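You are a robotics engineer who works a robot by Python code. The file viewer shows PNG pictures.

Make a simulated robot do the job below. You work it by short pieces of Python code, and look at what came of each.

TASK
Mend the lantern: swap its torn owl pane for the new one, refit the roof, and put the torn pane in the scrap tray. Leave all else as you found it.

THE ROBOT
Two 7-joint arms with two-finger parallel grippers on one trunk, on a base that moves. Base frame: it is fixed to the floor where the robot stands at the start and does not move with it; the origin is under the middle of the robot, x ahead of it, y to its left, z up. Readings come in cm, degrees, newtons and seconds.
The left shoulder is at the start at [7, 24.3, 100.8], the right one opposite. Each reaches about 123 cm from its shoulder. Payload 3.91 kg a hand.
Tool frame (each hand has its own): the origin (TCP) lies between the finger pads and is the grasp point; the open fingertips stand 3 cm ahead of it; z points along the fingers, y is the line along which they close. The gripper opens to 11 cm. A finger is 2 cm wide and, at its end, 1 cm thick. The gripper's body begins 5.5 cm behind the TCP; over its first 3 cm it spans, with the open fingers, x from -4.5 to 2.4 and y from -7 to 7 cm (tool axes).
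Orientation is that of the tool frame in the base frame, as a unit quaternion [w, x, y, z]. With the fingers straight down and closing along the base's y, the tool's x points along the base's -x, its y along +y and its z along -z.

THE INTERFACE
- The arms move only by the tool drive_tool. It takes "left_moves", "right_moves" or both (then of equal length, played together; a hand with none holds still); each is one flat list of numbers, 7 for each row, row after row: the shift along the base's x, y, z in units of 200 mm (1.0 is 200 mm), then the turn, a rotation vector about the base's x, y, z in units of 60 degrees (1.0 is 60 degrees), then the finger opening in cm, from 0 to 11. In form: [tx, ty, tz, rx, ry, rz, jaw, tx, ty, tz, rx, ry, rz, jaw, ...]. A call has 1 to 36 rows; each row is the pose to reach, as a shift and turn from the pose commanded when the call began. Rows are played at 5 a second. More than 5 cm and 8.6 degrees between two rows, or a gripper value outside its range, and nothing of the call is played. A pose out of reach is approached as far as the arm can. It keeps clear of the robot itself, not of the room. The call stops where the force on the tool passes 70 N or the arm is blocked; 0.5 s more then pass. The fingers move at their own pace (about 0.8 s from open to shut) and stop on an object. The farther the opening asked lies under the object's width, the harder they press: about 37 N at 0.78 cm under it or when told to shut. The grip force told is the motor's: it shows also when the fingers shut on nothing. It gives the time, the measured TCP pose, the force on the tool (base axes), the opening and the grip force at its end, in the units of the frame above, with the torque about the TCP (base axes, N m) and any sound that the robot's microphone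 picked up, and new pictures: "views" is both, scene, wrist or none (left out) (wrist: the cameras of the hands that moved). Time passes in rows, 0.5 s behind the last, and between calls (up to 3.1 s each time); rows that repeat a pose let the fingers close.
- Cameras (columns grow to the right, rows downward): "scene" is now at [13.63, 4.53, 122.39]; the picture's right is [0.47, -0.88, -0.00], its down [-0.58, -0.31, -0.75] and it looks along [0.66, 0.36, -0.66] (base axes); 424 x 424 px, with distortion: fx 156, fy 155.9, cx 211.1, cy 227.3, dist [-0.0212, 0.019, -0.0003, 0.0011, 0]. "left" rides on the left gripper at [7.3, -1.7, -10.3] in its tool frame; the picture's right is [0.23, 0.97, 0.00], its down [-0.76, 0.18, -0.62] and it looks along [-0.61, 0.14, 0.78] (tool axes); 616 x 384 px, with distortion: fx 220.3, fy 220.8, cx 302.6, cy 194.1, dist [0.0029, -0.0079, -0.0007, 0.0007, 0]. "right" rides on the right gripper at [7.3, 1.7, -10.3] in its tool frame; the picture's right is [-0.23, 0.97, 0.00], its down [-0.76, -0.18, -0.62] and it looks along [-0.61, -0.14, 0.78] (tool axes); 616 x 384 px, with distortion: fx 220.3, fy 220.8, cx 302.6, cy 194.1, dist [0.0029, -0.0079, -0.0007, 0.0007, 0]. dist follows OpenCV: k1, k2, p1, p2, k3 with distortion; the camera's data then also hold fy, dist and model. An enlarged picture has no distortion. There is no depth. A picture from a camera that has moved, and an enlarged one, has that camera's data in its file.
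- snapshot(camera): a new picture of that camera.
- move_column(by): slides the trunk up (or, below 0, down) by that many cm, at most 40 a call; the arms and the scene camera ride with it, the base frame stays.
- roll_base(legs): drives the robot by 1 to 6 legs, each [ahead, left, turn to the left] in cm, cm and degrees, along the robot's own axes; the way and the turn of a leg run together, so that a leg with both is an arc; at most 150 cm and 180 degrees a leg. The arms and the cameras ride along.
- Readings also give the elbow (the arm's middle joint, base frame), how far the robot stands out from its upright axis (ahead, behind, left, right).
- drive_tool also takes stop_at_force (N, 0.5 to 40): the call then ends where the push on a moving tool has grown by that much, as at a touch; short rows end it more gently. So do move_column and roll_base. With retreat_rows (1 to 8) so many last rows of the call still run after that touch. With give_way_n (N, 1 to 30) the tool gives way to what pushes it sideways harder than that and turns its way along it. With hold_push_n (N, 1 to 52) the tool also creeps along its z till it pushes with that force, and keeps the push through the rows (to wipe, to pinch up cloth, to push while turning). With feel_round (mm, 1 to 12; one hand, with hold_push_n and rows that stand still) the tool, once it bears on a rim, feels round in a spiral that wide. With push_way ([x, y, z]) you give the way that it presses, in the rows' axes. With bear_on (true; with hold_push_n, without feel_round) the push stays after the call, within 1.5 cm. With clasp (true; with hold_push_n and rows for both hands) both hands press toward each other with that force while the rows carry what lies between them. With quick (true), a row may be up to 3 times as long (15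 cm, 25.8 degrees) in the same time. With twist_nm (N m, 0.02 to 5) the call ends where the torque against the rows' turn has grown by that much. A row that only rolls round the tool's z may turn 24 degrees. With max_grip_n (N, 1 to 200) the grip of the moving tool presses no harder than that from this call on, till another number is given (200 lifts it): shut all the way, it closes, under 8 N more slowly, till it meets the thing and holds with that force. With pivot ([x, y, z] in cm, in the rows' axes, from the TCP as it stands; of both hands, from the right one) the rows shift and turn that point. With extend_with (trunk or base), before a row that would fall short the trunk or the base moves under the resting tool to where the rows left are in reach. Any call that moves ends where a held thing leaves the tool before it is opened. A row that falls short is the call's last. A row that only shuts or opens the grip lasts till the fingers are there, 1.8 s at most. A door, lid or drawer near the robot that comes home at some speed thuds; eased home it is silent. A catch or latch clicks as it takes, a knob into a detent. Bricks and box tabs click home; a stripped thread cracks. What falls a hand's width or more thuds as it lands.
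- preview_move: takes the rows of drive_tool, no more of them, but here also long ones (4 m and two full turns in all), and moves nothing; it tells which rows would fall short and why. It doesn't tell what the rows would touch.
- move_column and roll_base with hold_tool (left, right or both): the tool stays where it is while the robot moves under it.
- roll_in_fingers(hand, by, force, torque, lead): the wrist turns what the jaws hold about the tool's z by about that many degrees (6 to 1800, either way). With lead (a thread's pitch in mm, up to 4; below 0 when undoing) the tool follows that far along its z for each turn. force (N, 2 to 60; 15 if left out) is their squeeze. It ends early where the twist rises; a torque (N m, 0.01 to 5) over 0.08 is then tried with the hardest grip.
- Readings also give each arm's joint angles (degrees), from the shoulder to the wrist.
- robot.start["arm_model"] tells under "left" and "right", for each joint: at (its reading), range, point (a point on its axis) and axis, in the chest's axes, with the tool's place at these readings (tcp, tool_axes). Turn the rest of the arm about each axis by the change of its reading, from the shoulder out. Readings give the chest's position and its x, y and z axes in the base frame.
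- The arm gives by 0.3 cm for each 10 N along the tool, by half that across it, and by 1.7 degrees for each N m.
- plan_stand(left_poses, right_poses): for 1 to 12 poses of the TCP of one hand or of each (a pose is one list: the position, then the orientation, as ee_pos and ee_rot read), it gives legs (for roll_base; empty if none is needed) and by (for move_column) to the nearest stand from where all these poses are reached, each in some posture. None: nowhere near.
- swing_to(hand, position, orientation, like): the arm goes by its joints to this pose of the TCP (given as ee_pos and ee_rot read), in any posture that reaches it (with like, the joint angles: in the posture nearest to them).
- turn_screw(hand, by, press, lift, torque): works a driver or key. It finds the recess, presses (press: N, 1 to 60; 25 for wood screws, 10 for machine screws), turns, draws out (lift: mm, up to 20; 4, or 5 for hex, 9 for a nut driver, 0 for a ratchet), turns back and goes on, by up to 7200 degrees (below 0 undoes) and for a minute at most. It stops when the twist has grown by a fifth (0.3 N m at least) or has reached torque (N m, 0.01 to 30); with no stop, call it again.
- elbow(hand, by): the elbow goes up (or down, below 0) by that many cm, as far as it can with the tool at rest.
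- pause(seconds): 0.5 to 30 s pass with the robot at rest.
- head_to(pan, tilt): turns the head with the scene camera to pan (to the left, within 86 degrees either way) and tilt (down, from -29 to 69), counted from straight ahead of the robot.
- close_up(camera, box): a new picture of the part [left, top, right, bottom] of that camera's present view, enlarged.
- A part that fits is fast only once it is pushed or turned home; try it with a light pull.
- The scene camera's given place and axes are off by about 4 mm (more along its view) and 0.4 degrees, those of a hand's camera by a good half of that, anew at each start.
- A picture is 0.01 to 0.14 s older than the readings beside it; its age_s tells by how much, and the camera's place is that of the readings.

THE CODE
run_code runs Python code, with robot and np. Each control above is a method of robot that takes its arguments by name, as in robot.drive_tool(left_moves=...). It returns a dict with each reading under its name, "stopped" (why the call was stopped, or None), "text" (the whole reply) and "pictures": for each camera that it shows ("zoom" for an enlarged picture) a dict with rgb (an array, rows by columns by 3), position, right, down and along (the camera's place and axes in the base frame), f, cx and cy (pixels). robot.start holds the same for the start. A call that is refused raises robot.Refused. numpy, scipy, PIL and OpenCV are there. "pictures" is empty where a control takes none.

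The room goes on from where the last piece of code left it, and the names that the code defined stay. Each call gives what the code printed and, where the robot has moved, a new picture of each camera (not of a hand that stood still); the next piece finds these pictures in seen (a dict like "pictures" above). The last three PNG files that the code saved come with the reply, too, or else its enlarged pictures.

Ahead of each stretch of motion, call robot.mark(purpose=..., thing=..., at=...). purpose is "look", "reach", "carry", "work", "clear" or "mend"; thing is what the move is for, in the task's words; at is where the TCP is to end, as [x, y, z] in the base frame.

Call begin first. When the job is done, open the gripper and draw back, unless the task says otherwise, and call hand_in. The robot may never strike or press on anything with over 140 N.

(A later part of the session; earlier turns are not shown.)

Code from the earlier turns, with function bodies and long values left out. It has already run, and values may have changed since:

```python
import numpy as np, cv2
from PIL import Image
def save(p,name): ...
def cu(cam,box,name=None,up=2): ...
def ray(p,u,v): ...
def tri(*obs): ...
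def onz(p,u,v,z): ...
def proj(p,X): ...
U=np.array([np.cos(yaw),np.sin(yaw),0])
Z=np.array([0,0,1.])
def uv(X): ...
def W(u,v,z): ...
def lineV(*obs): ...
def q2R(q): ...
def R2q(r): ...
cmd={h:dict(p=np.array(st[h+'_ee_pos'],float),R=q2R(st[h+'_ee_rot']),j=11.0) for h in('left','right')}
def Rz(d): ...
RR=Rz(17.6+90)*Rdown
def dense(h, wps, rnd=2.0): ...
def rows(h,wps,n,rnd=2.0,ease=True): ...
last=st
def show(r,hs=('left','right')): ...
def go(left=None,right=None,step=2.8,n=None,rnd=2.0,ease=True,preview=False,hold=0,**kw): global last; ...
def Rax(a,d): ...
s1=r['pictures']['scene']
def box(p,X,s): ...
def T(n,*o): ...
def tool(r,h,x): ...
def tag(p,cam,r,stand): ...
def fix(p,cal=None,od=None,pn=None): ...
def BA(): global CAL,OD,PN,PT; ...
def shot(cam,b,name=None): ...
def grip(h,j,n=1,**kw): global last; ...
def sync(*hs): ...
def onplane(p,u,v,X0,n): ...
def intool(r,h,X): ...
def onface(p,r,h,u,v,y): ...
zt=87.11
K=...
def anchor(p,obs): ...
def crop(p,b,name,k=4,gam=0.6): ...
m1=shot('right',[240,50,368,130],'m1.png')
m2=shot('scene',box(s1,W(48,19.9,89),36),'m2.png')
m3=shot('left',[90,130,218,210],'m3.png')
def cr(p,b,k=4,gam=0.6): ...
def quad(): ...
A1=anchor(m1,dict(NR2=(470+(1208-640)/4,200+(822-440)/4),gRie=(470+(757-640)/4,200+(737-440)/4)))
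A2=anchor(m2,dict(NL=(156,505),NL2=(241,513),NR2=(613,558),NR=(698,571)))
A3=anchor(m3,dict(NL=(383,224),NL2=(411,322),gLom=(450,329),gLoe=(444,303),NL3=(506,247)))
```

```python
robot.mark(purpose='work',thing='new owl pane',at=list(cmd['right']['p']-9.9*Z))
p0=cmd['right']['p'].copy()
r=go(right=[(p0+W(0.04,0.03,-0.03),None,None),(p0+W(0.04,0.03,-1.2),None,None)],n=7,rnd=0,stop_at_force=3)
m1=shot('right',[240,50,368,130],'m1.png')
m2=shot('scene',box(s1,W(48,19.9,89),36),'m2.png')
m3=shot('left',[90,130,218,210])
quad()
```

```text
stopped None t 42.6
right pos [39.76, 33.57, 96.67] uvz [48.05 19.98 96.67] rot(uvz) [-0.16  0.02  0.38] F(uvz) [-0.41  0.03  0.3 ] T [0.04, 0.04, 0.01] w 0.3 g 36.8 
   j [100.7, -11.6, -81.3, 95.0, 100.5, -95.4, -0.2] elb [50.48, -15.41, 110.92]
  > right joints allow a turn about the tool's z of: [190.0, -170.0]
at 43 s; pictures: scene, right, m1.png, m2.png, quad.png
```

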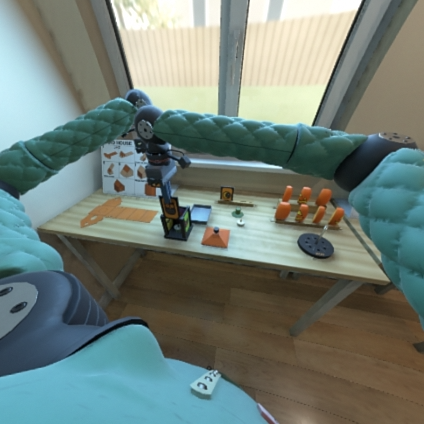

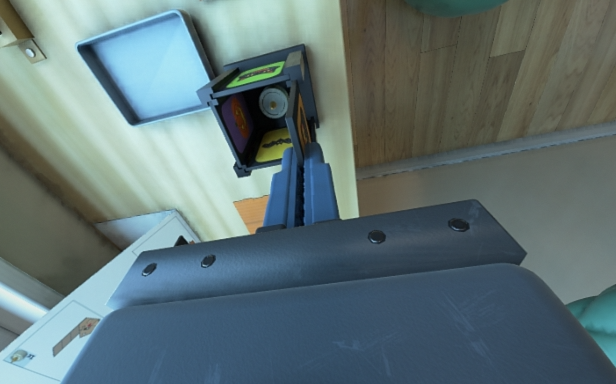

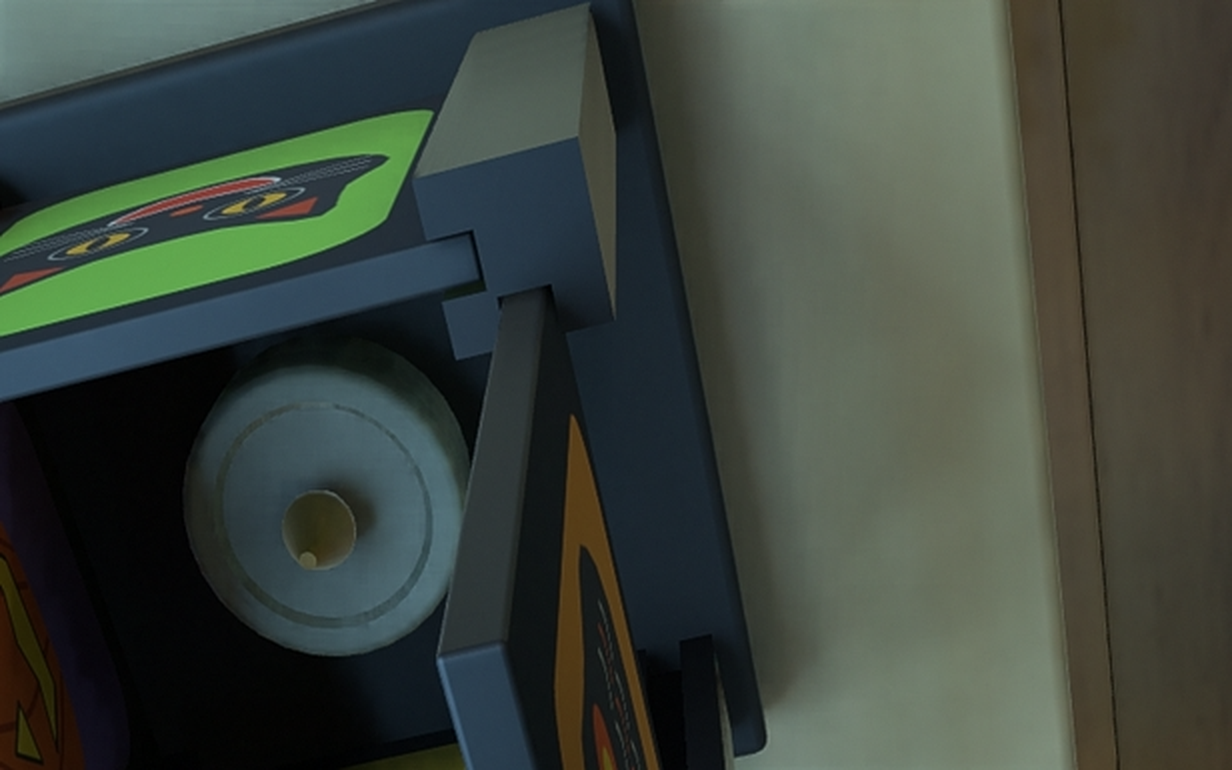

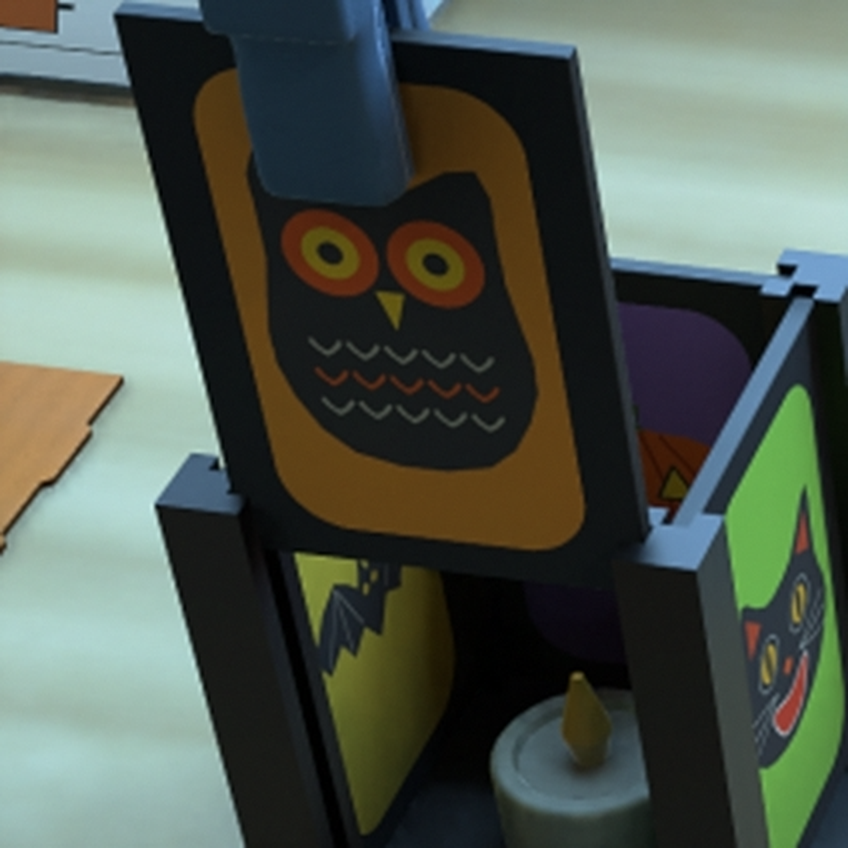

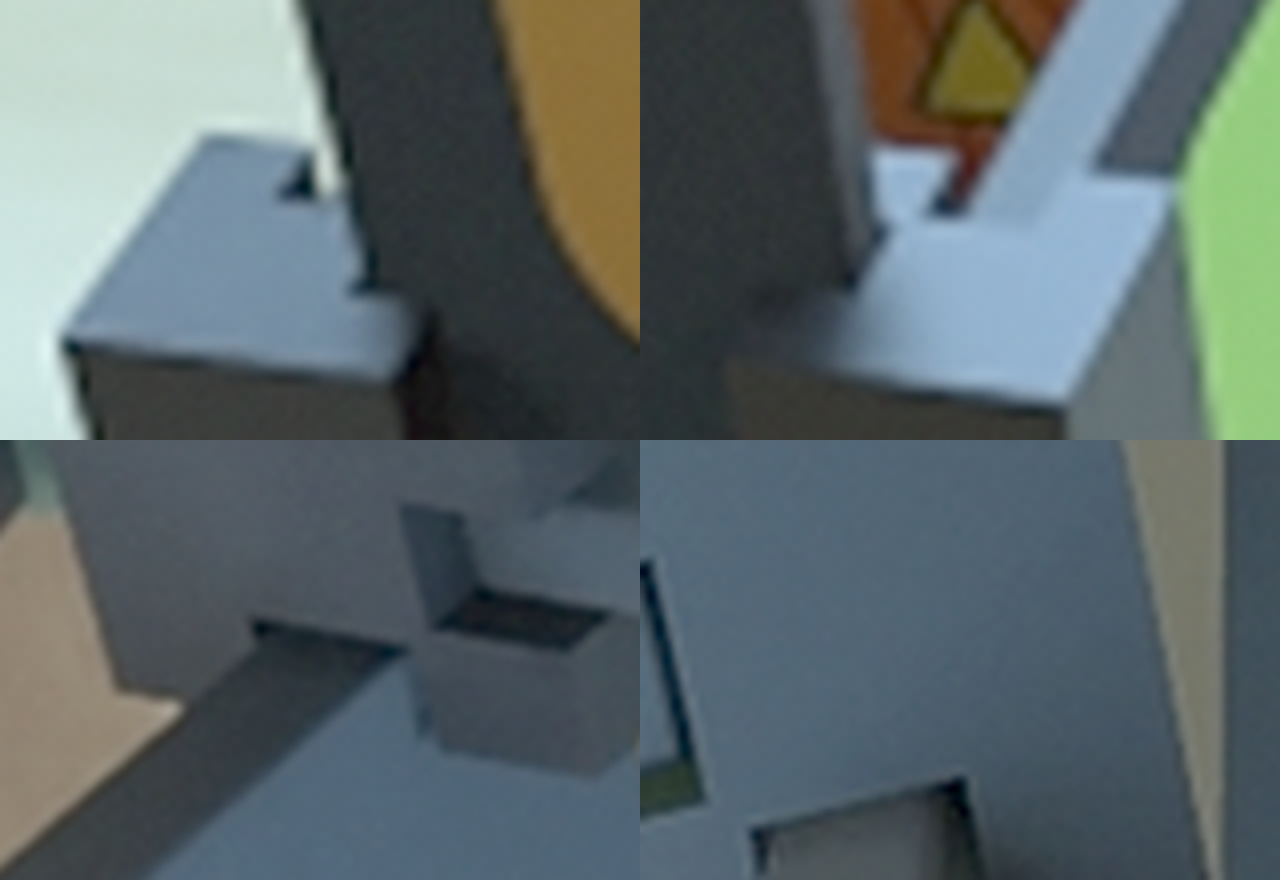

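```python
r=go(right=[(cmd['right']['p']-9.25*Z,None,None)],n=26,stop_at_force=6)
n1=shot('right',[160,60,400,210],'n1.png')
n2=shot('scene',box(s1,W(52,20,83),45),'n2.png')
n3=shot('left',[110,110,270,210],'n3.png')
```

```text
stopped stopped in row 25 (right hand): the force on the tool changed by as much as was asked; the commanded pose now lies on the row's line, as far along as the tool got t 48.2
right pos [39.67, 33.46, 87.71] uvz [47.93 19.9  87.71] rot(uvz) [-0.09 -0.07  0.22] F(uvz) [1.5 1.1 3.6] T [0.01, -0.05, -0.03] w 0.3 g 37.5 
   j [96.1, -11.4, -87.0, 97.1, 95.4, -91.0, 0.7] elb [51.3, -15.28, 106.07]
  > right joints allow a turn about the tool's z of: [170.0, -170.0]
  > stopped in row 25 (right hand): the force on the tool changed by as much as was asked; the commanded pose now lies on the row's line, as far along as the tool got
at 48 s; pictures: scene, right, n1.png, n2.png, n3.png
```

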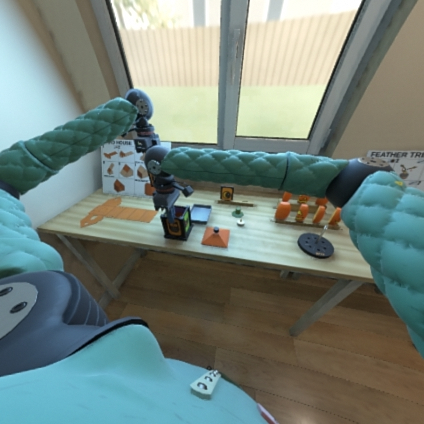

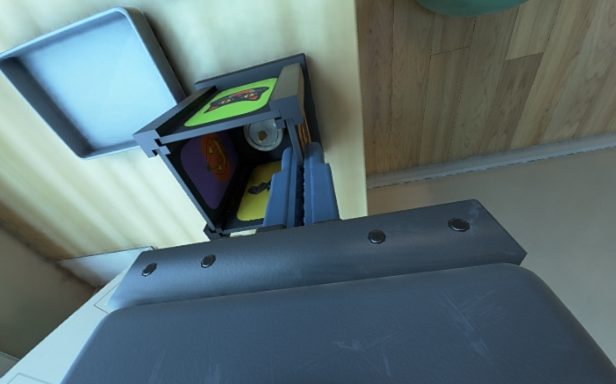

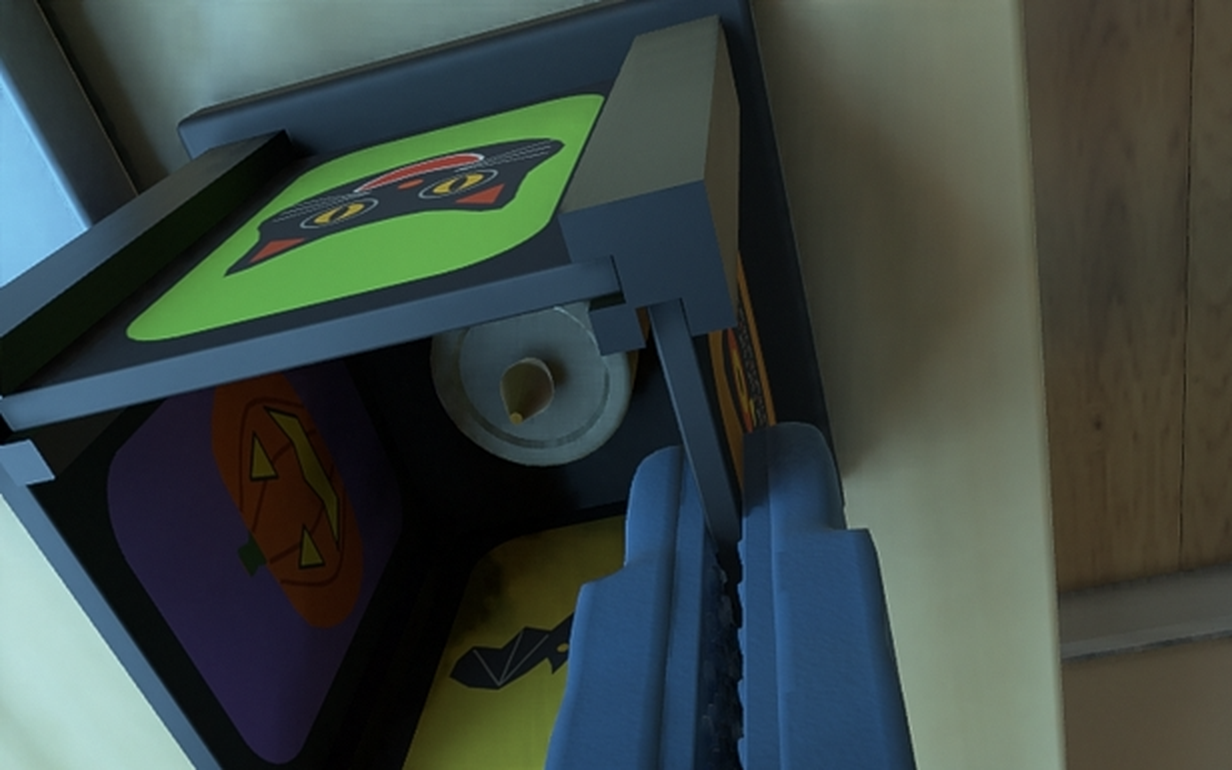

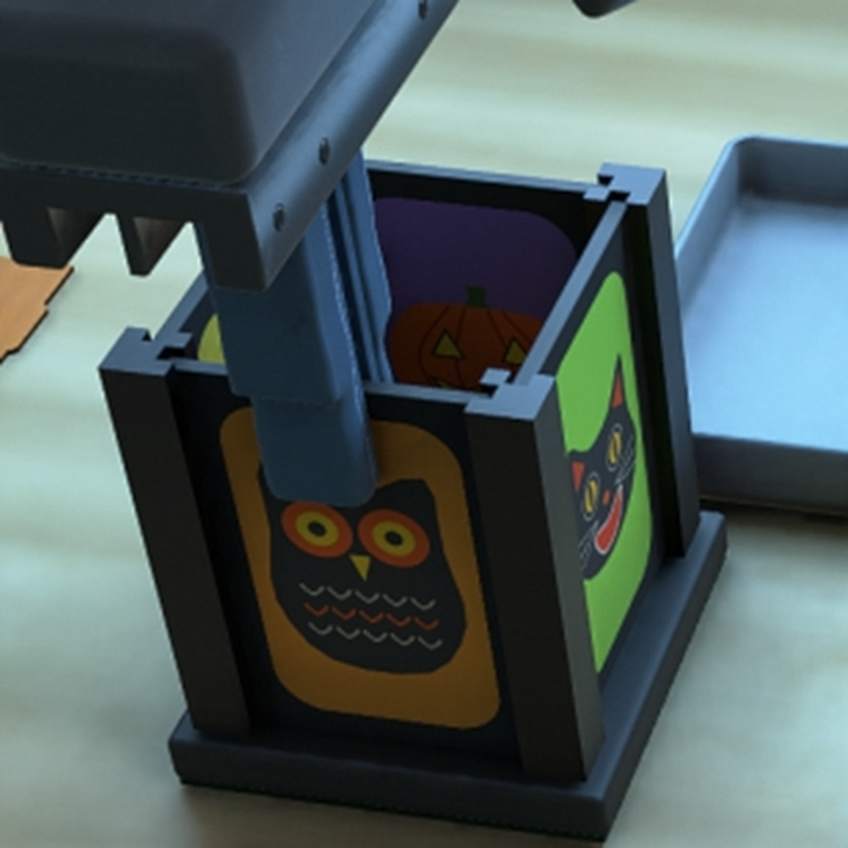

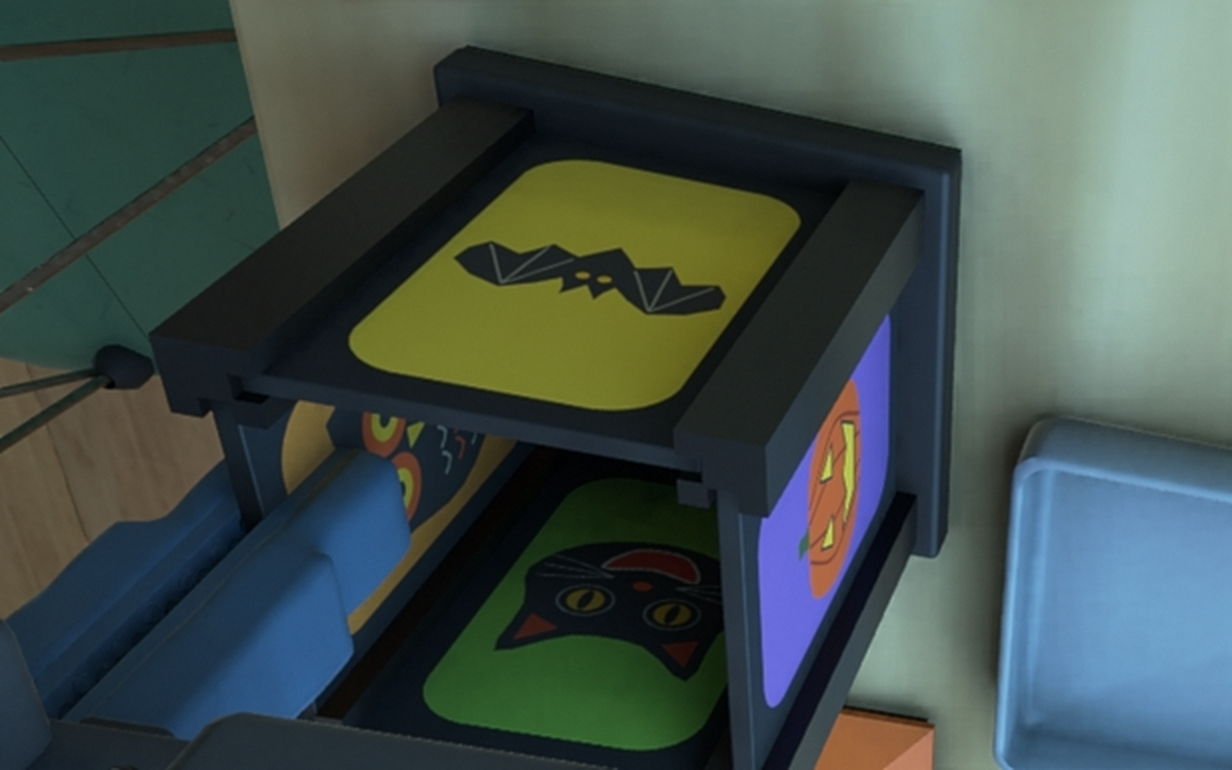

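```python
robot.mark(purpose='clear',thing='new owl pane',at=list(cmd['right']['p']))
r=grip('right',2.2)
sync('right')
robot.mark(purpose='reach',thing='lantern roof',at=list(W(51.5,3.6,82.2)))
r=go(right=[(cmd['right']['p']+4.8*Z,None,None),(W(50.2,10.5,92.5),RR,4.0),(W(51.5,3.6,87.5),RR,4.2),(W(51.5,3.6,85.0),RR,4.2)],rnd=2.0,step=2.2)
o1=shot('right',[160,20,460,207],'o1.png')
o2=shot('scene',box(s1,W(52,20,83),45),'o2.png')
```

```text
stopped None t 49.7
right pos [39.74, 33.59, 87.76] uvz [48.04 20.   87.76] rot(uvz) [-0.16  0.02  0.22] F(uvz) [ 0.65 -0.94 -0.2 ] T [-0.01, 0.0, -0.02] w 2.18 g 0.1 
   j [96.0, -11.5, -87.1, 97.0, 95.4, -91.0, 0.7] elb [51.3, -15.28, 106.07]
  > right joints allow a turn about the tool's z of: [170.0, -170.0]
stopped None t 52.4
right pos [48.09, 19.11, 84.93] uvz [51.62  3.67 84.93] rot(uvz) [0.   0.   0.47] F(uvz) [ 0.45 -0.25 -0.3 ] T [0.02, 0.03, -0.02] w 4.29 g 0.1 
   j [93.1, 5.3, -88.4, 106.6, 93.1, -90.8, -6.6] elb [53.58, -31.18, 103.75]
  > right joints allow a turn about the tool's z of: [180.0, -160.0]
at 52 s; pictures: scene, right, o1.png, o2.png
```

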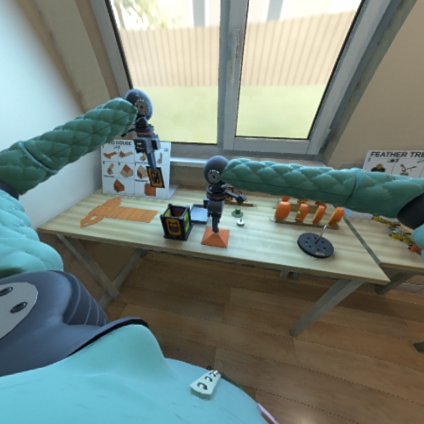

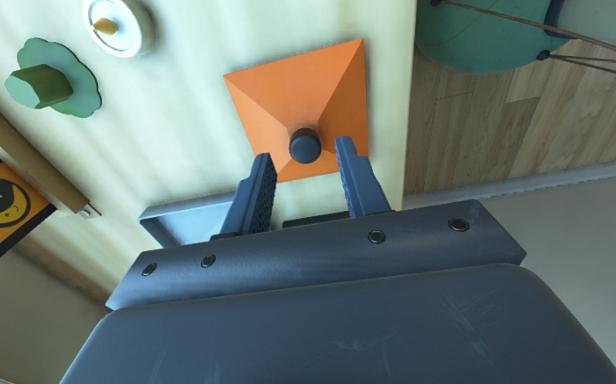

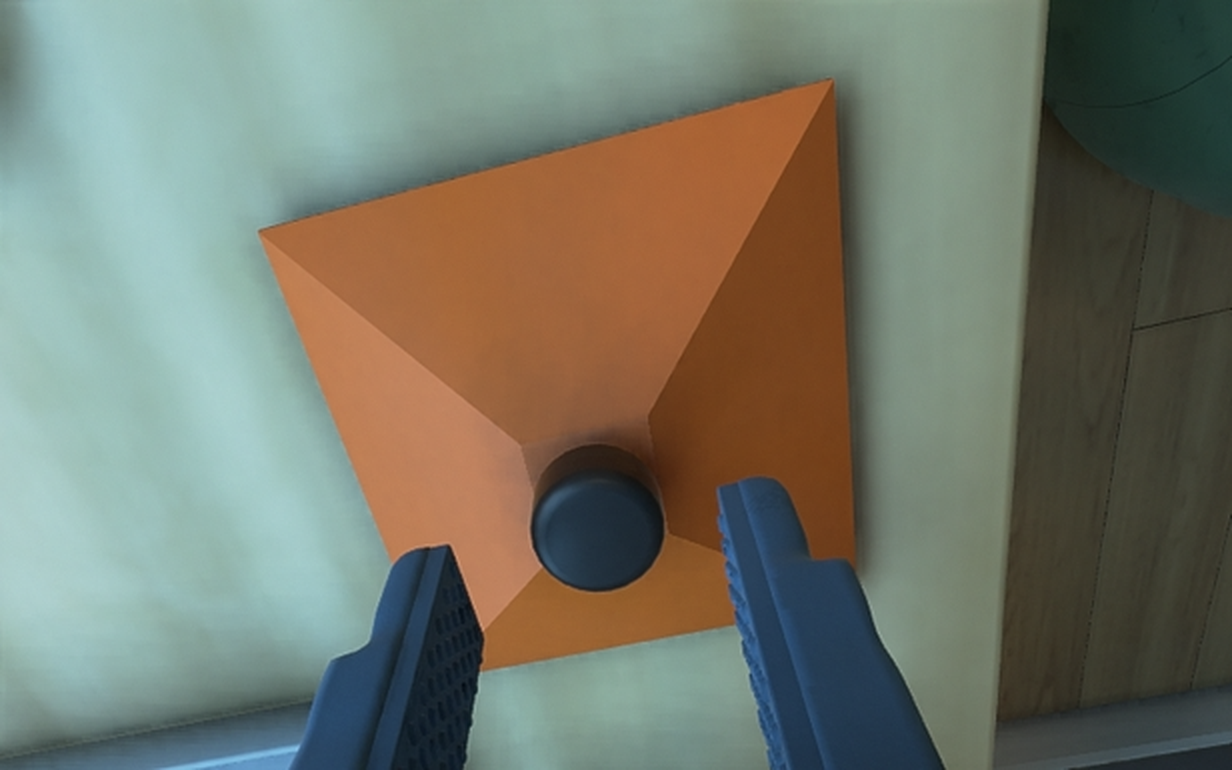

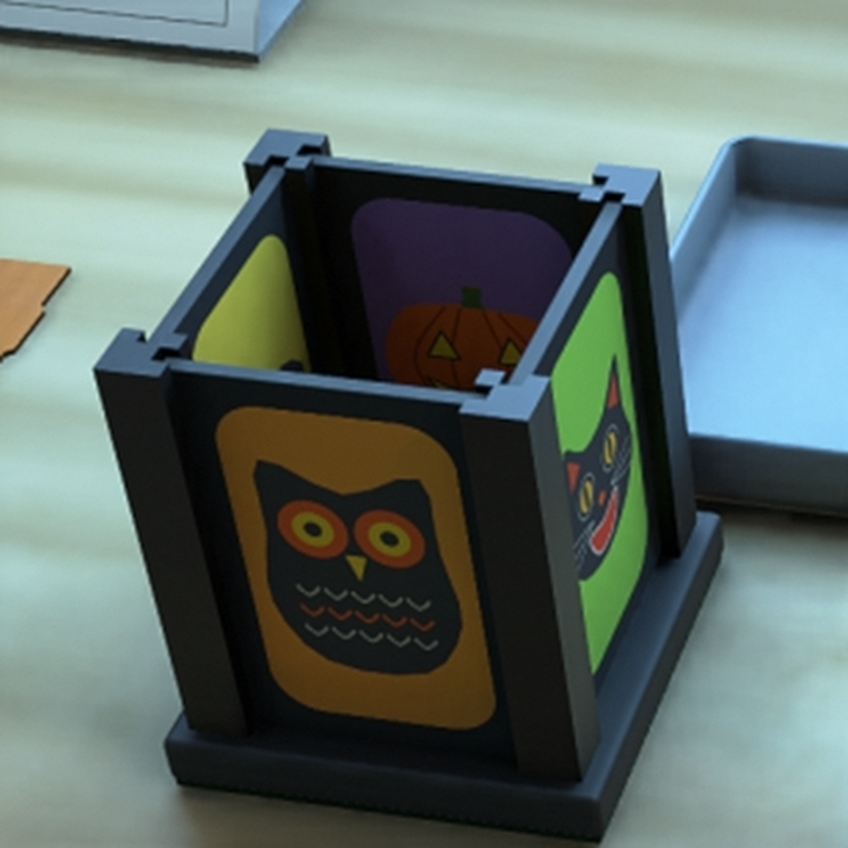

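```python
q=fix(o1)
a=onz(q,833,79,76.45);b=onz(q,259,232,76.45);print('eave',uv(a),uv(b),np.linalg.norm(a-b))
print('flat',[uv(onz(q,u,v,78.95)) for u,v in[(648,414),(521,444),(668,533)]],'knob',uv(onz(q,598,532,80.8)))
print('tips',uv(onz(q,449,545,81.93)),uv(onz(q,717,488,81.93)))
print('lantern',[uv(onz(fix(o2),u,v,87.11)) for u,v in[(94,368),(527,419),(662,171),(268,129)]])
```

```text
eave [46.44 -1.82 76.45] [57.04 -1.86 76.45] 10.592341573042289
flat [array([50.55,  2.23, 78.95]), array([52.96,  2.25, 78.95]), array([50.6 ,  4.68, 78.95])] knob [51.76  3.41 80.8 ]
tips [54.09  2.52 81.93] [49.66  2.52 81.93]
lantern [array([47.41, 24.34, 87.11]), array([47.43, 15.4 , 87.11]), array([56.32, 15.33, 87.11]), array([56.33, 24.34, 87.11])]
at 52 s; pictures: none, as the robot has not moved
```

```python
sync('right')
r=go(right=[(cmd['right']['p']+W(-0.11,-0.06,-2.75),None,3.5)],n=4)
r=grip('right',0,max_grip_n=36)
p1=shot('right',[160,20,460,207],'p1.png');roofGripR=last
p2=shot('scene',box(s1,W(51.5,3.5,79),55),'p2.png')
```

```text
stopped None t 53.6
right pos [48.01, 18.96, 82.17] uvz [51.5   3.56 82.17] rot(uvz) [-0.14  0.19  0.47] F(uvz) [-0.74  0.65  0.  ] T [-0.03, 0.01, 0.01] w 3.5 g 0.0 
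   j [91.6, 5.3, -89.8, 106.9, 91.3, -89.8, -6.4] elb [53.61, -31.24, 102.01]
  > right joints allow a turn about the tool's z of: [180.0, -160.0]
stopped None t 54.2
right pos [48.03, 18.95, 82.29] uvz [51.51  3.54 82.29] rot(uvz) [-0.02  0.41  0.38] F(uvz) [0.25 0.13 0.2 ] T [-0.04, 0.01, -0.05] w 2.23 g 36.9 
   j [91.5, 5.2, -89.8, 106.8, 91.3, -89.8, -6.5] elb [53.61, -31.24, 102.01]
  > right joints allow a turn about the tool's z of: [180.0, -160.0]
at 54 s; pictures: scene, right, p1.png, p2.png
```

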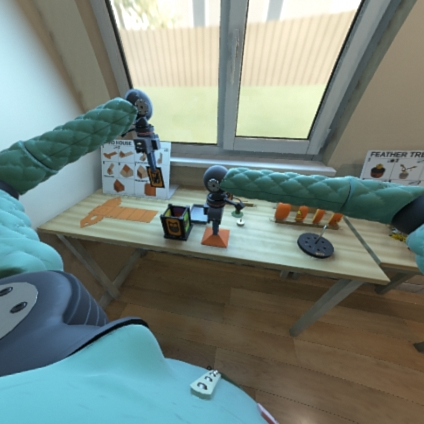

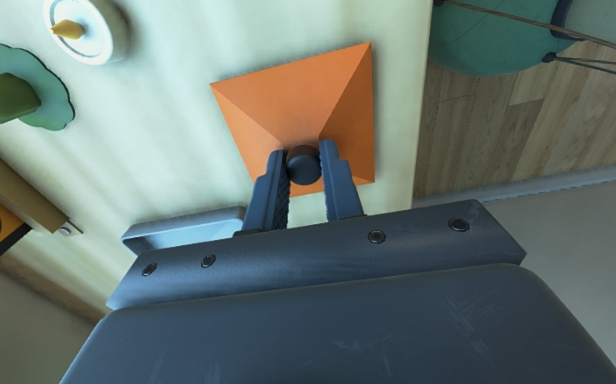

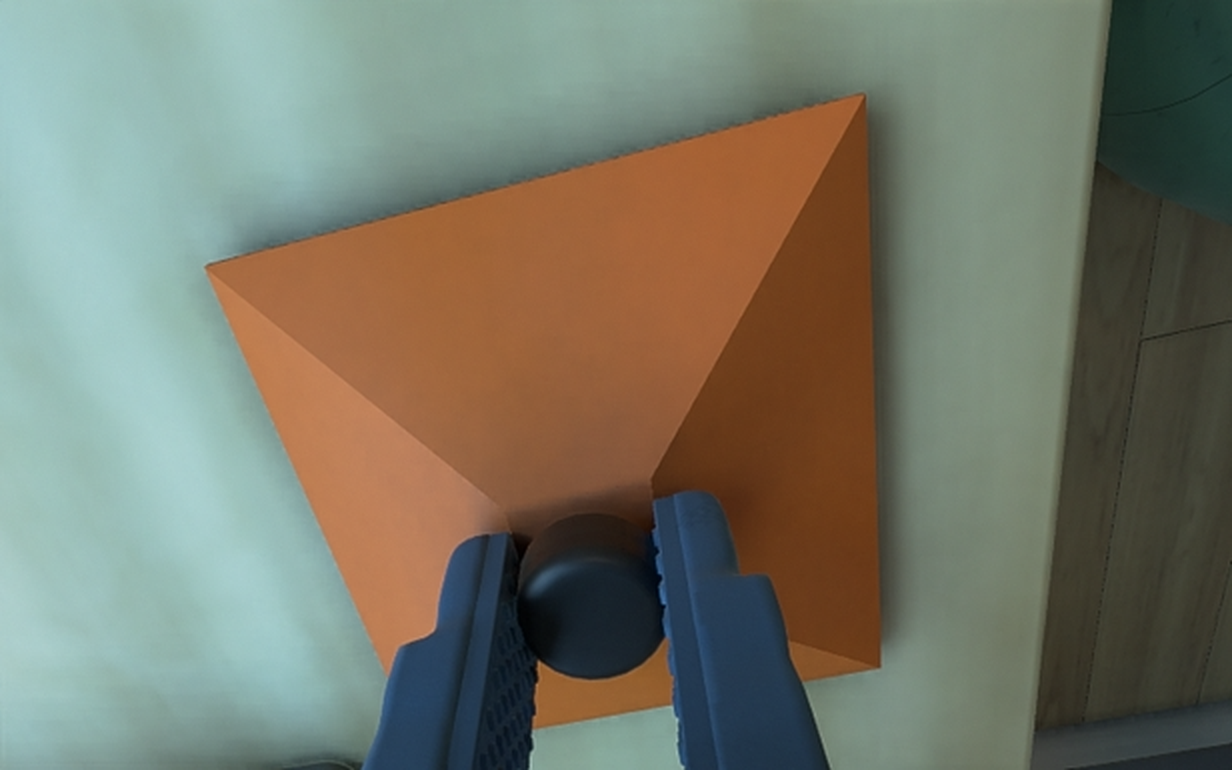

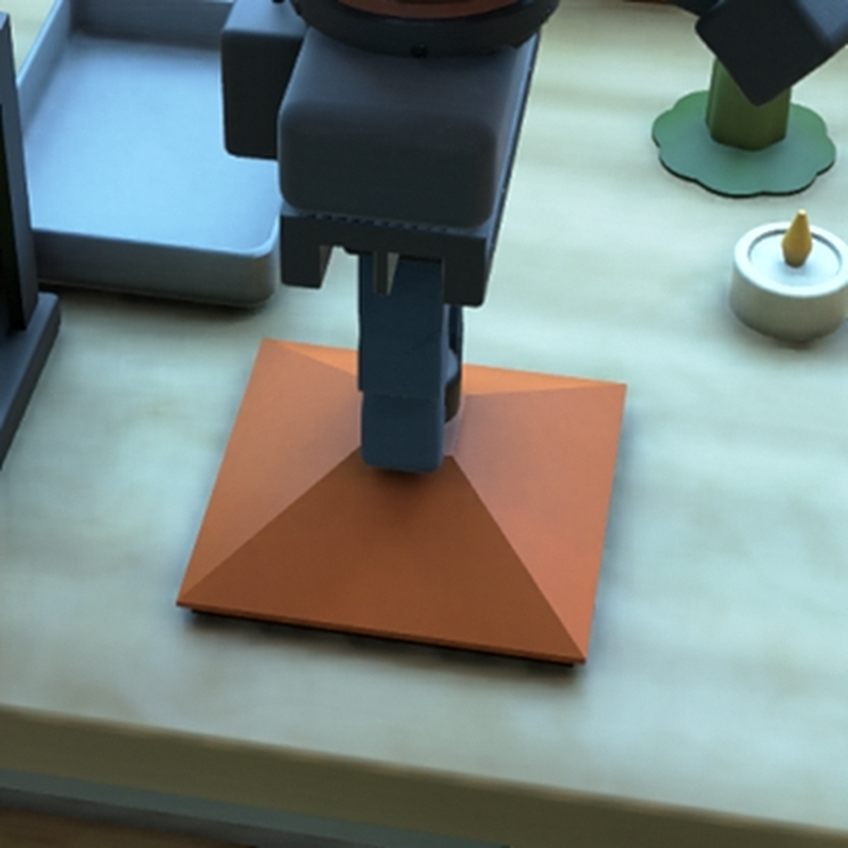

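```python
p0=cmd['right']['p'].copy()
robot.mark(purpose='carry',thing='lantern roof',at=list(p0+W(0.33,16.25,10.9)))
wp=[(p0+3*Z,None,None),(p0+W(0.05,3.0,13.2),None,None),(p0+W(0.33,16.25,13.2),None,None),(p0+W(0.33,16.25,11.9),None,None)]
pr=go(right=wp,step=2.0,rnd=1.3,preview=True)
if 'every row' in pr['text']:
    r=go(right=wp,step=2.0,rnd=1.3)
    q1=shot('right',[160,20,460,207],'q1.png')
    q2=shot('scene',box(s1,W(52,20,85),48),'q2.png')
    q3=shot('left',[100,110,276,220],'q3.png')
```

```text
15 rows: every row is in reach
stopped None t 57.5
right pos [43.47, 34.34, 94.21] uvz [51.82 19.59 94.21] rot(uvz) [-0.32  0.05  0.38] F(uvz) [-0.06 -0.19 -0.6 ] T [0.02, -0.01, -0.01] w 2.23 g 36.7 
   j [99.2, -11.7, -83.2, 91.3, 98.6, -94.5, -4.1] elb [51.04, -15.54, 109.23]
  > right joints allow a turn about the tool's z of: [180.0, -160.0]
at 58 s; pictures: scene, right, q1.png, q2.png, q3.png
```

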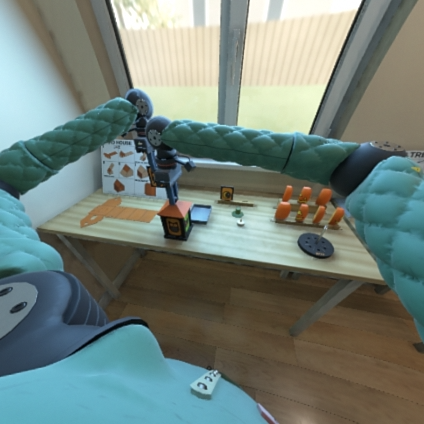

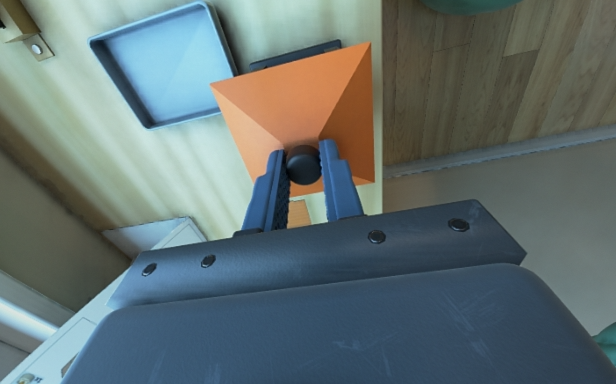

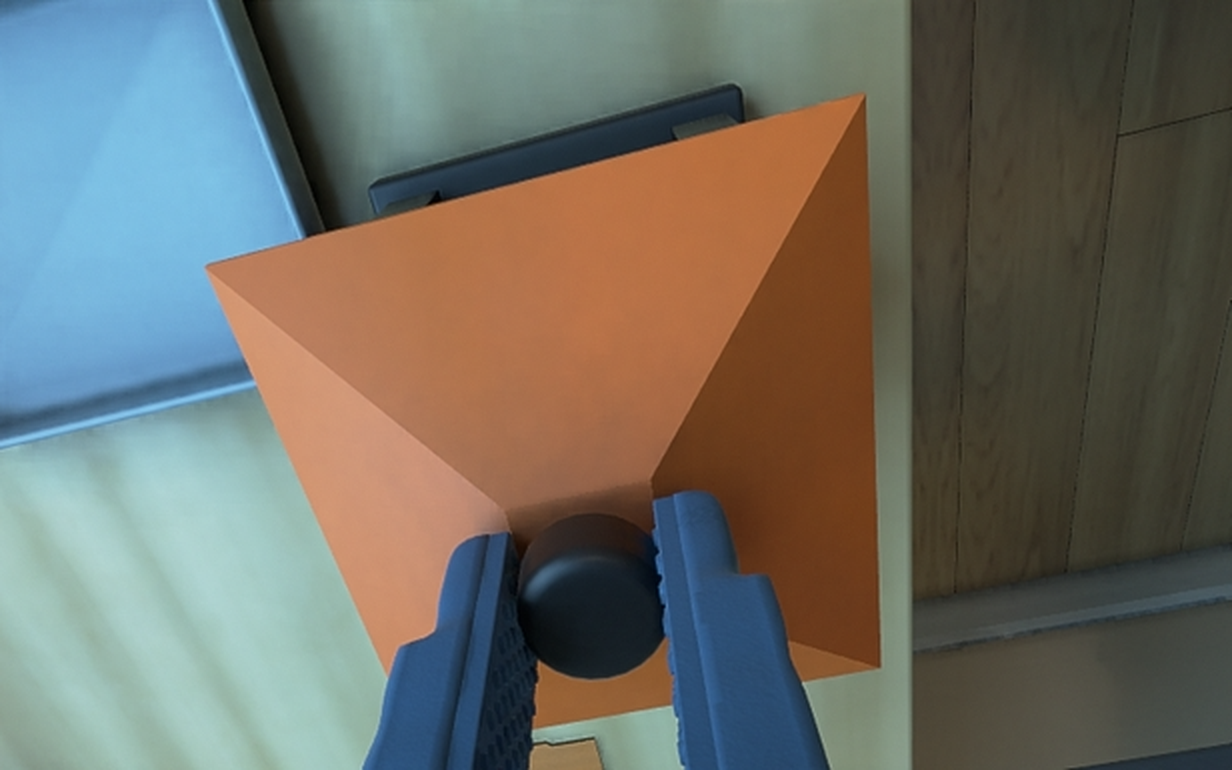

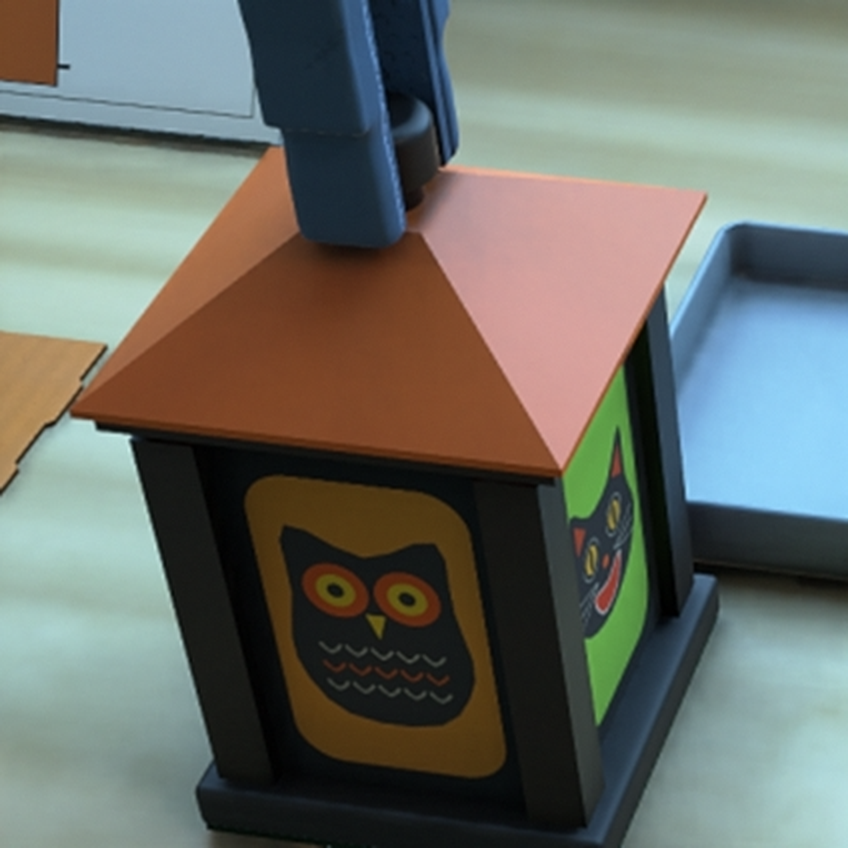

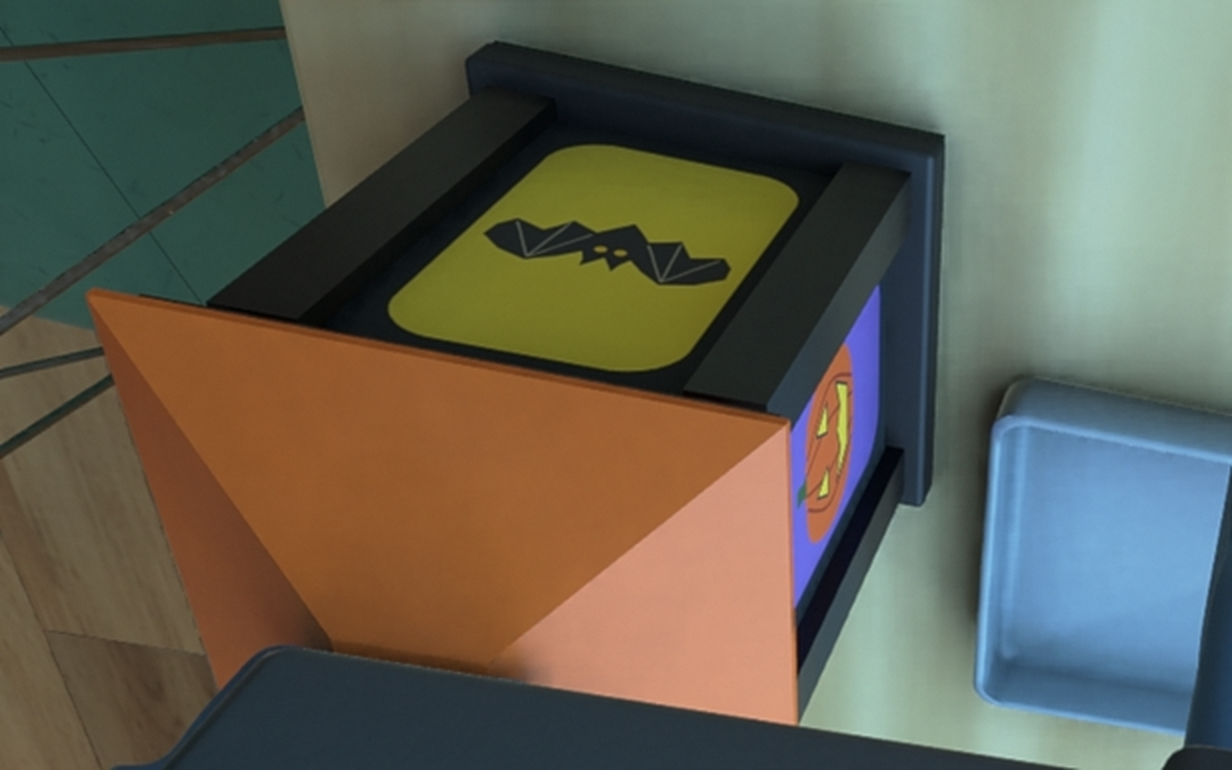

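```python
qq=fix(o2);print('post foot',uv(onplane(qq,192,729,K['NL'],U)),uv(onplane(qq,582,778,K['NR'],U)))
zb=77.25
K.update(NLb=W(47.37,24.36,zb),NRb=W(47.37,15.42,zb),FLb=W(56.30,24.35,zb),FL=W(56.30,24.35,zt),NR3b=W(48.77,15.42,zb),FR3b=W(54.9,15.41,zb),NL3b=W(48.77,24.36,zb))
_=anchor(n3,dict(NL=(150,334),FL=(765,447),NLb=(455,97),FLb=(923,191)))
A2=anchor(q2,dict(NL=(132,441),NLb=(221,778),NRb=(586,826)))
A3=anchor(q3,dict(NLb=(484,88),FLb=(910,172),NL=(208,302),FL=(767,405)))
A1=anchor(q1,dict(NRb=(728,113),NR3b=(672,128),FR3b=(438,190)))
a=T('NL',(A2,72,411),(A3,87,298));T('NL',(A2,72,411),(A1,880,667));b=T('NR',(A2,562,469),(A1,864,95));c=T('FR',(A2,707,194),(A1,205,268))
print('FL',uv(onz(A3,787,427,a[2])))
```

```text
post foot [47.37 24.3  77.25] [47.37 15.36 77.39]
left shift [-3.5 -2.9] res [[0.2, 0.3], [2.7, -0.4], [-3.7, 1.5], [0.9, -1.4]]
scene shift [ 0.4 -0.9] res [[1.4, 1.1], [0.1, 0.7], [-1.5, -1.8]]
left shift [-3.6 -3.3] res [[-4.1, 2.0], [0.9, -1.9], [0.3, 0.0], [2.8, -0.2]]
right shift [-6.5 -5.2] res [[2.2, -0.4], [1.1, -0.1], [-3.3, 0.5]]
NL [46.51 24.94 88.41] [0.01, 0.01]
NL [46.6  25.03 88.34] [0.02, 0.02]
NR [46.59 14.44 88.35] [0.04, 0.04]
FR [57.2  14.43 88.3 ] [0.05, 0.05]
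FL [57.1  24.92 88.41]
at 58 s; pictures: none, as the robot has not moved
```

```python
p0=cmd['right']['p'].copy()
robot.mark(purpose='work',thing='lantern roof',at=list(p0+W(0,0.14,-1.05)))
r=go(right=[(p0+W(-0.01,0.14,-0.25),None,None),(p0+W(-0.01,0.14,-1.4),None,None)],n=9,rnd=0,ease=False,stop_at_force=5)
q1=shot('right',[160,20,460,207],'q1.png')
q2=shot('scene',box(s1,W(52,20,85),48),'q2.png')
q3=shot('left',[100,110,276,220],'q3.png')
```

```text
stopped stopped in row 9 (right hand): the force on the tool changed by as much as was asked; the commanded pose now lies on the row's line, as far along as the tool got t 59.8
right pos [43.55, 34.59, 93.26] uvz [51.97 19.8  93.26] rot(uvz) [-0.18 -0.14  0.38] F(uvz) [ 2.25 -0.19  0.2 ] T [0.08, -0.06, 0.04] w 2.23 g 37.0 
   j [98.6, -11.8, -83.7, 91.5, 97.9, -94.1, -4.0] elb [51.1, -15.19, 108.71]
  > right joints allow a turn about the tool's z of: [180.0, -160.0]
  > stopped in row 9 (right hand): the force on the tool changed by as much as was asked; the commanded pose now lies on the row's line, as far along as the tool got
at 60 s; pictures: scene, right, q1.png, q2.png, q3.png
```

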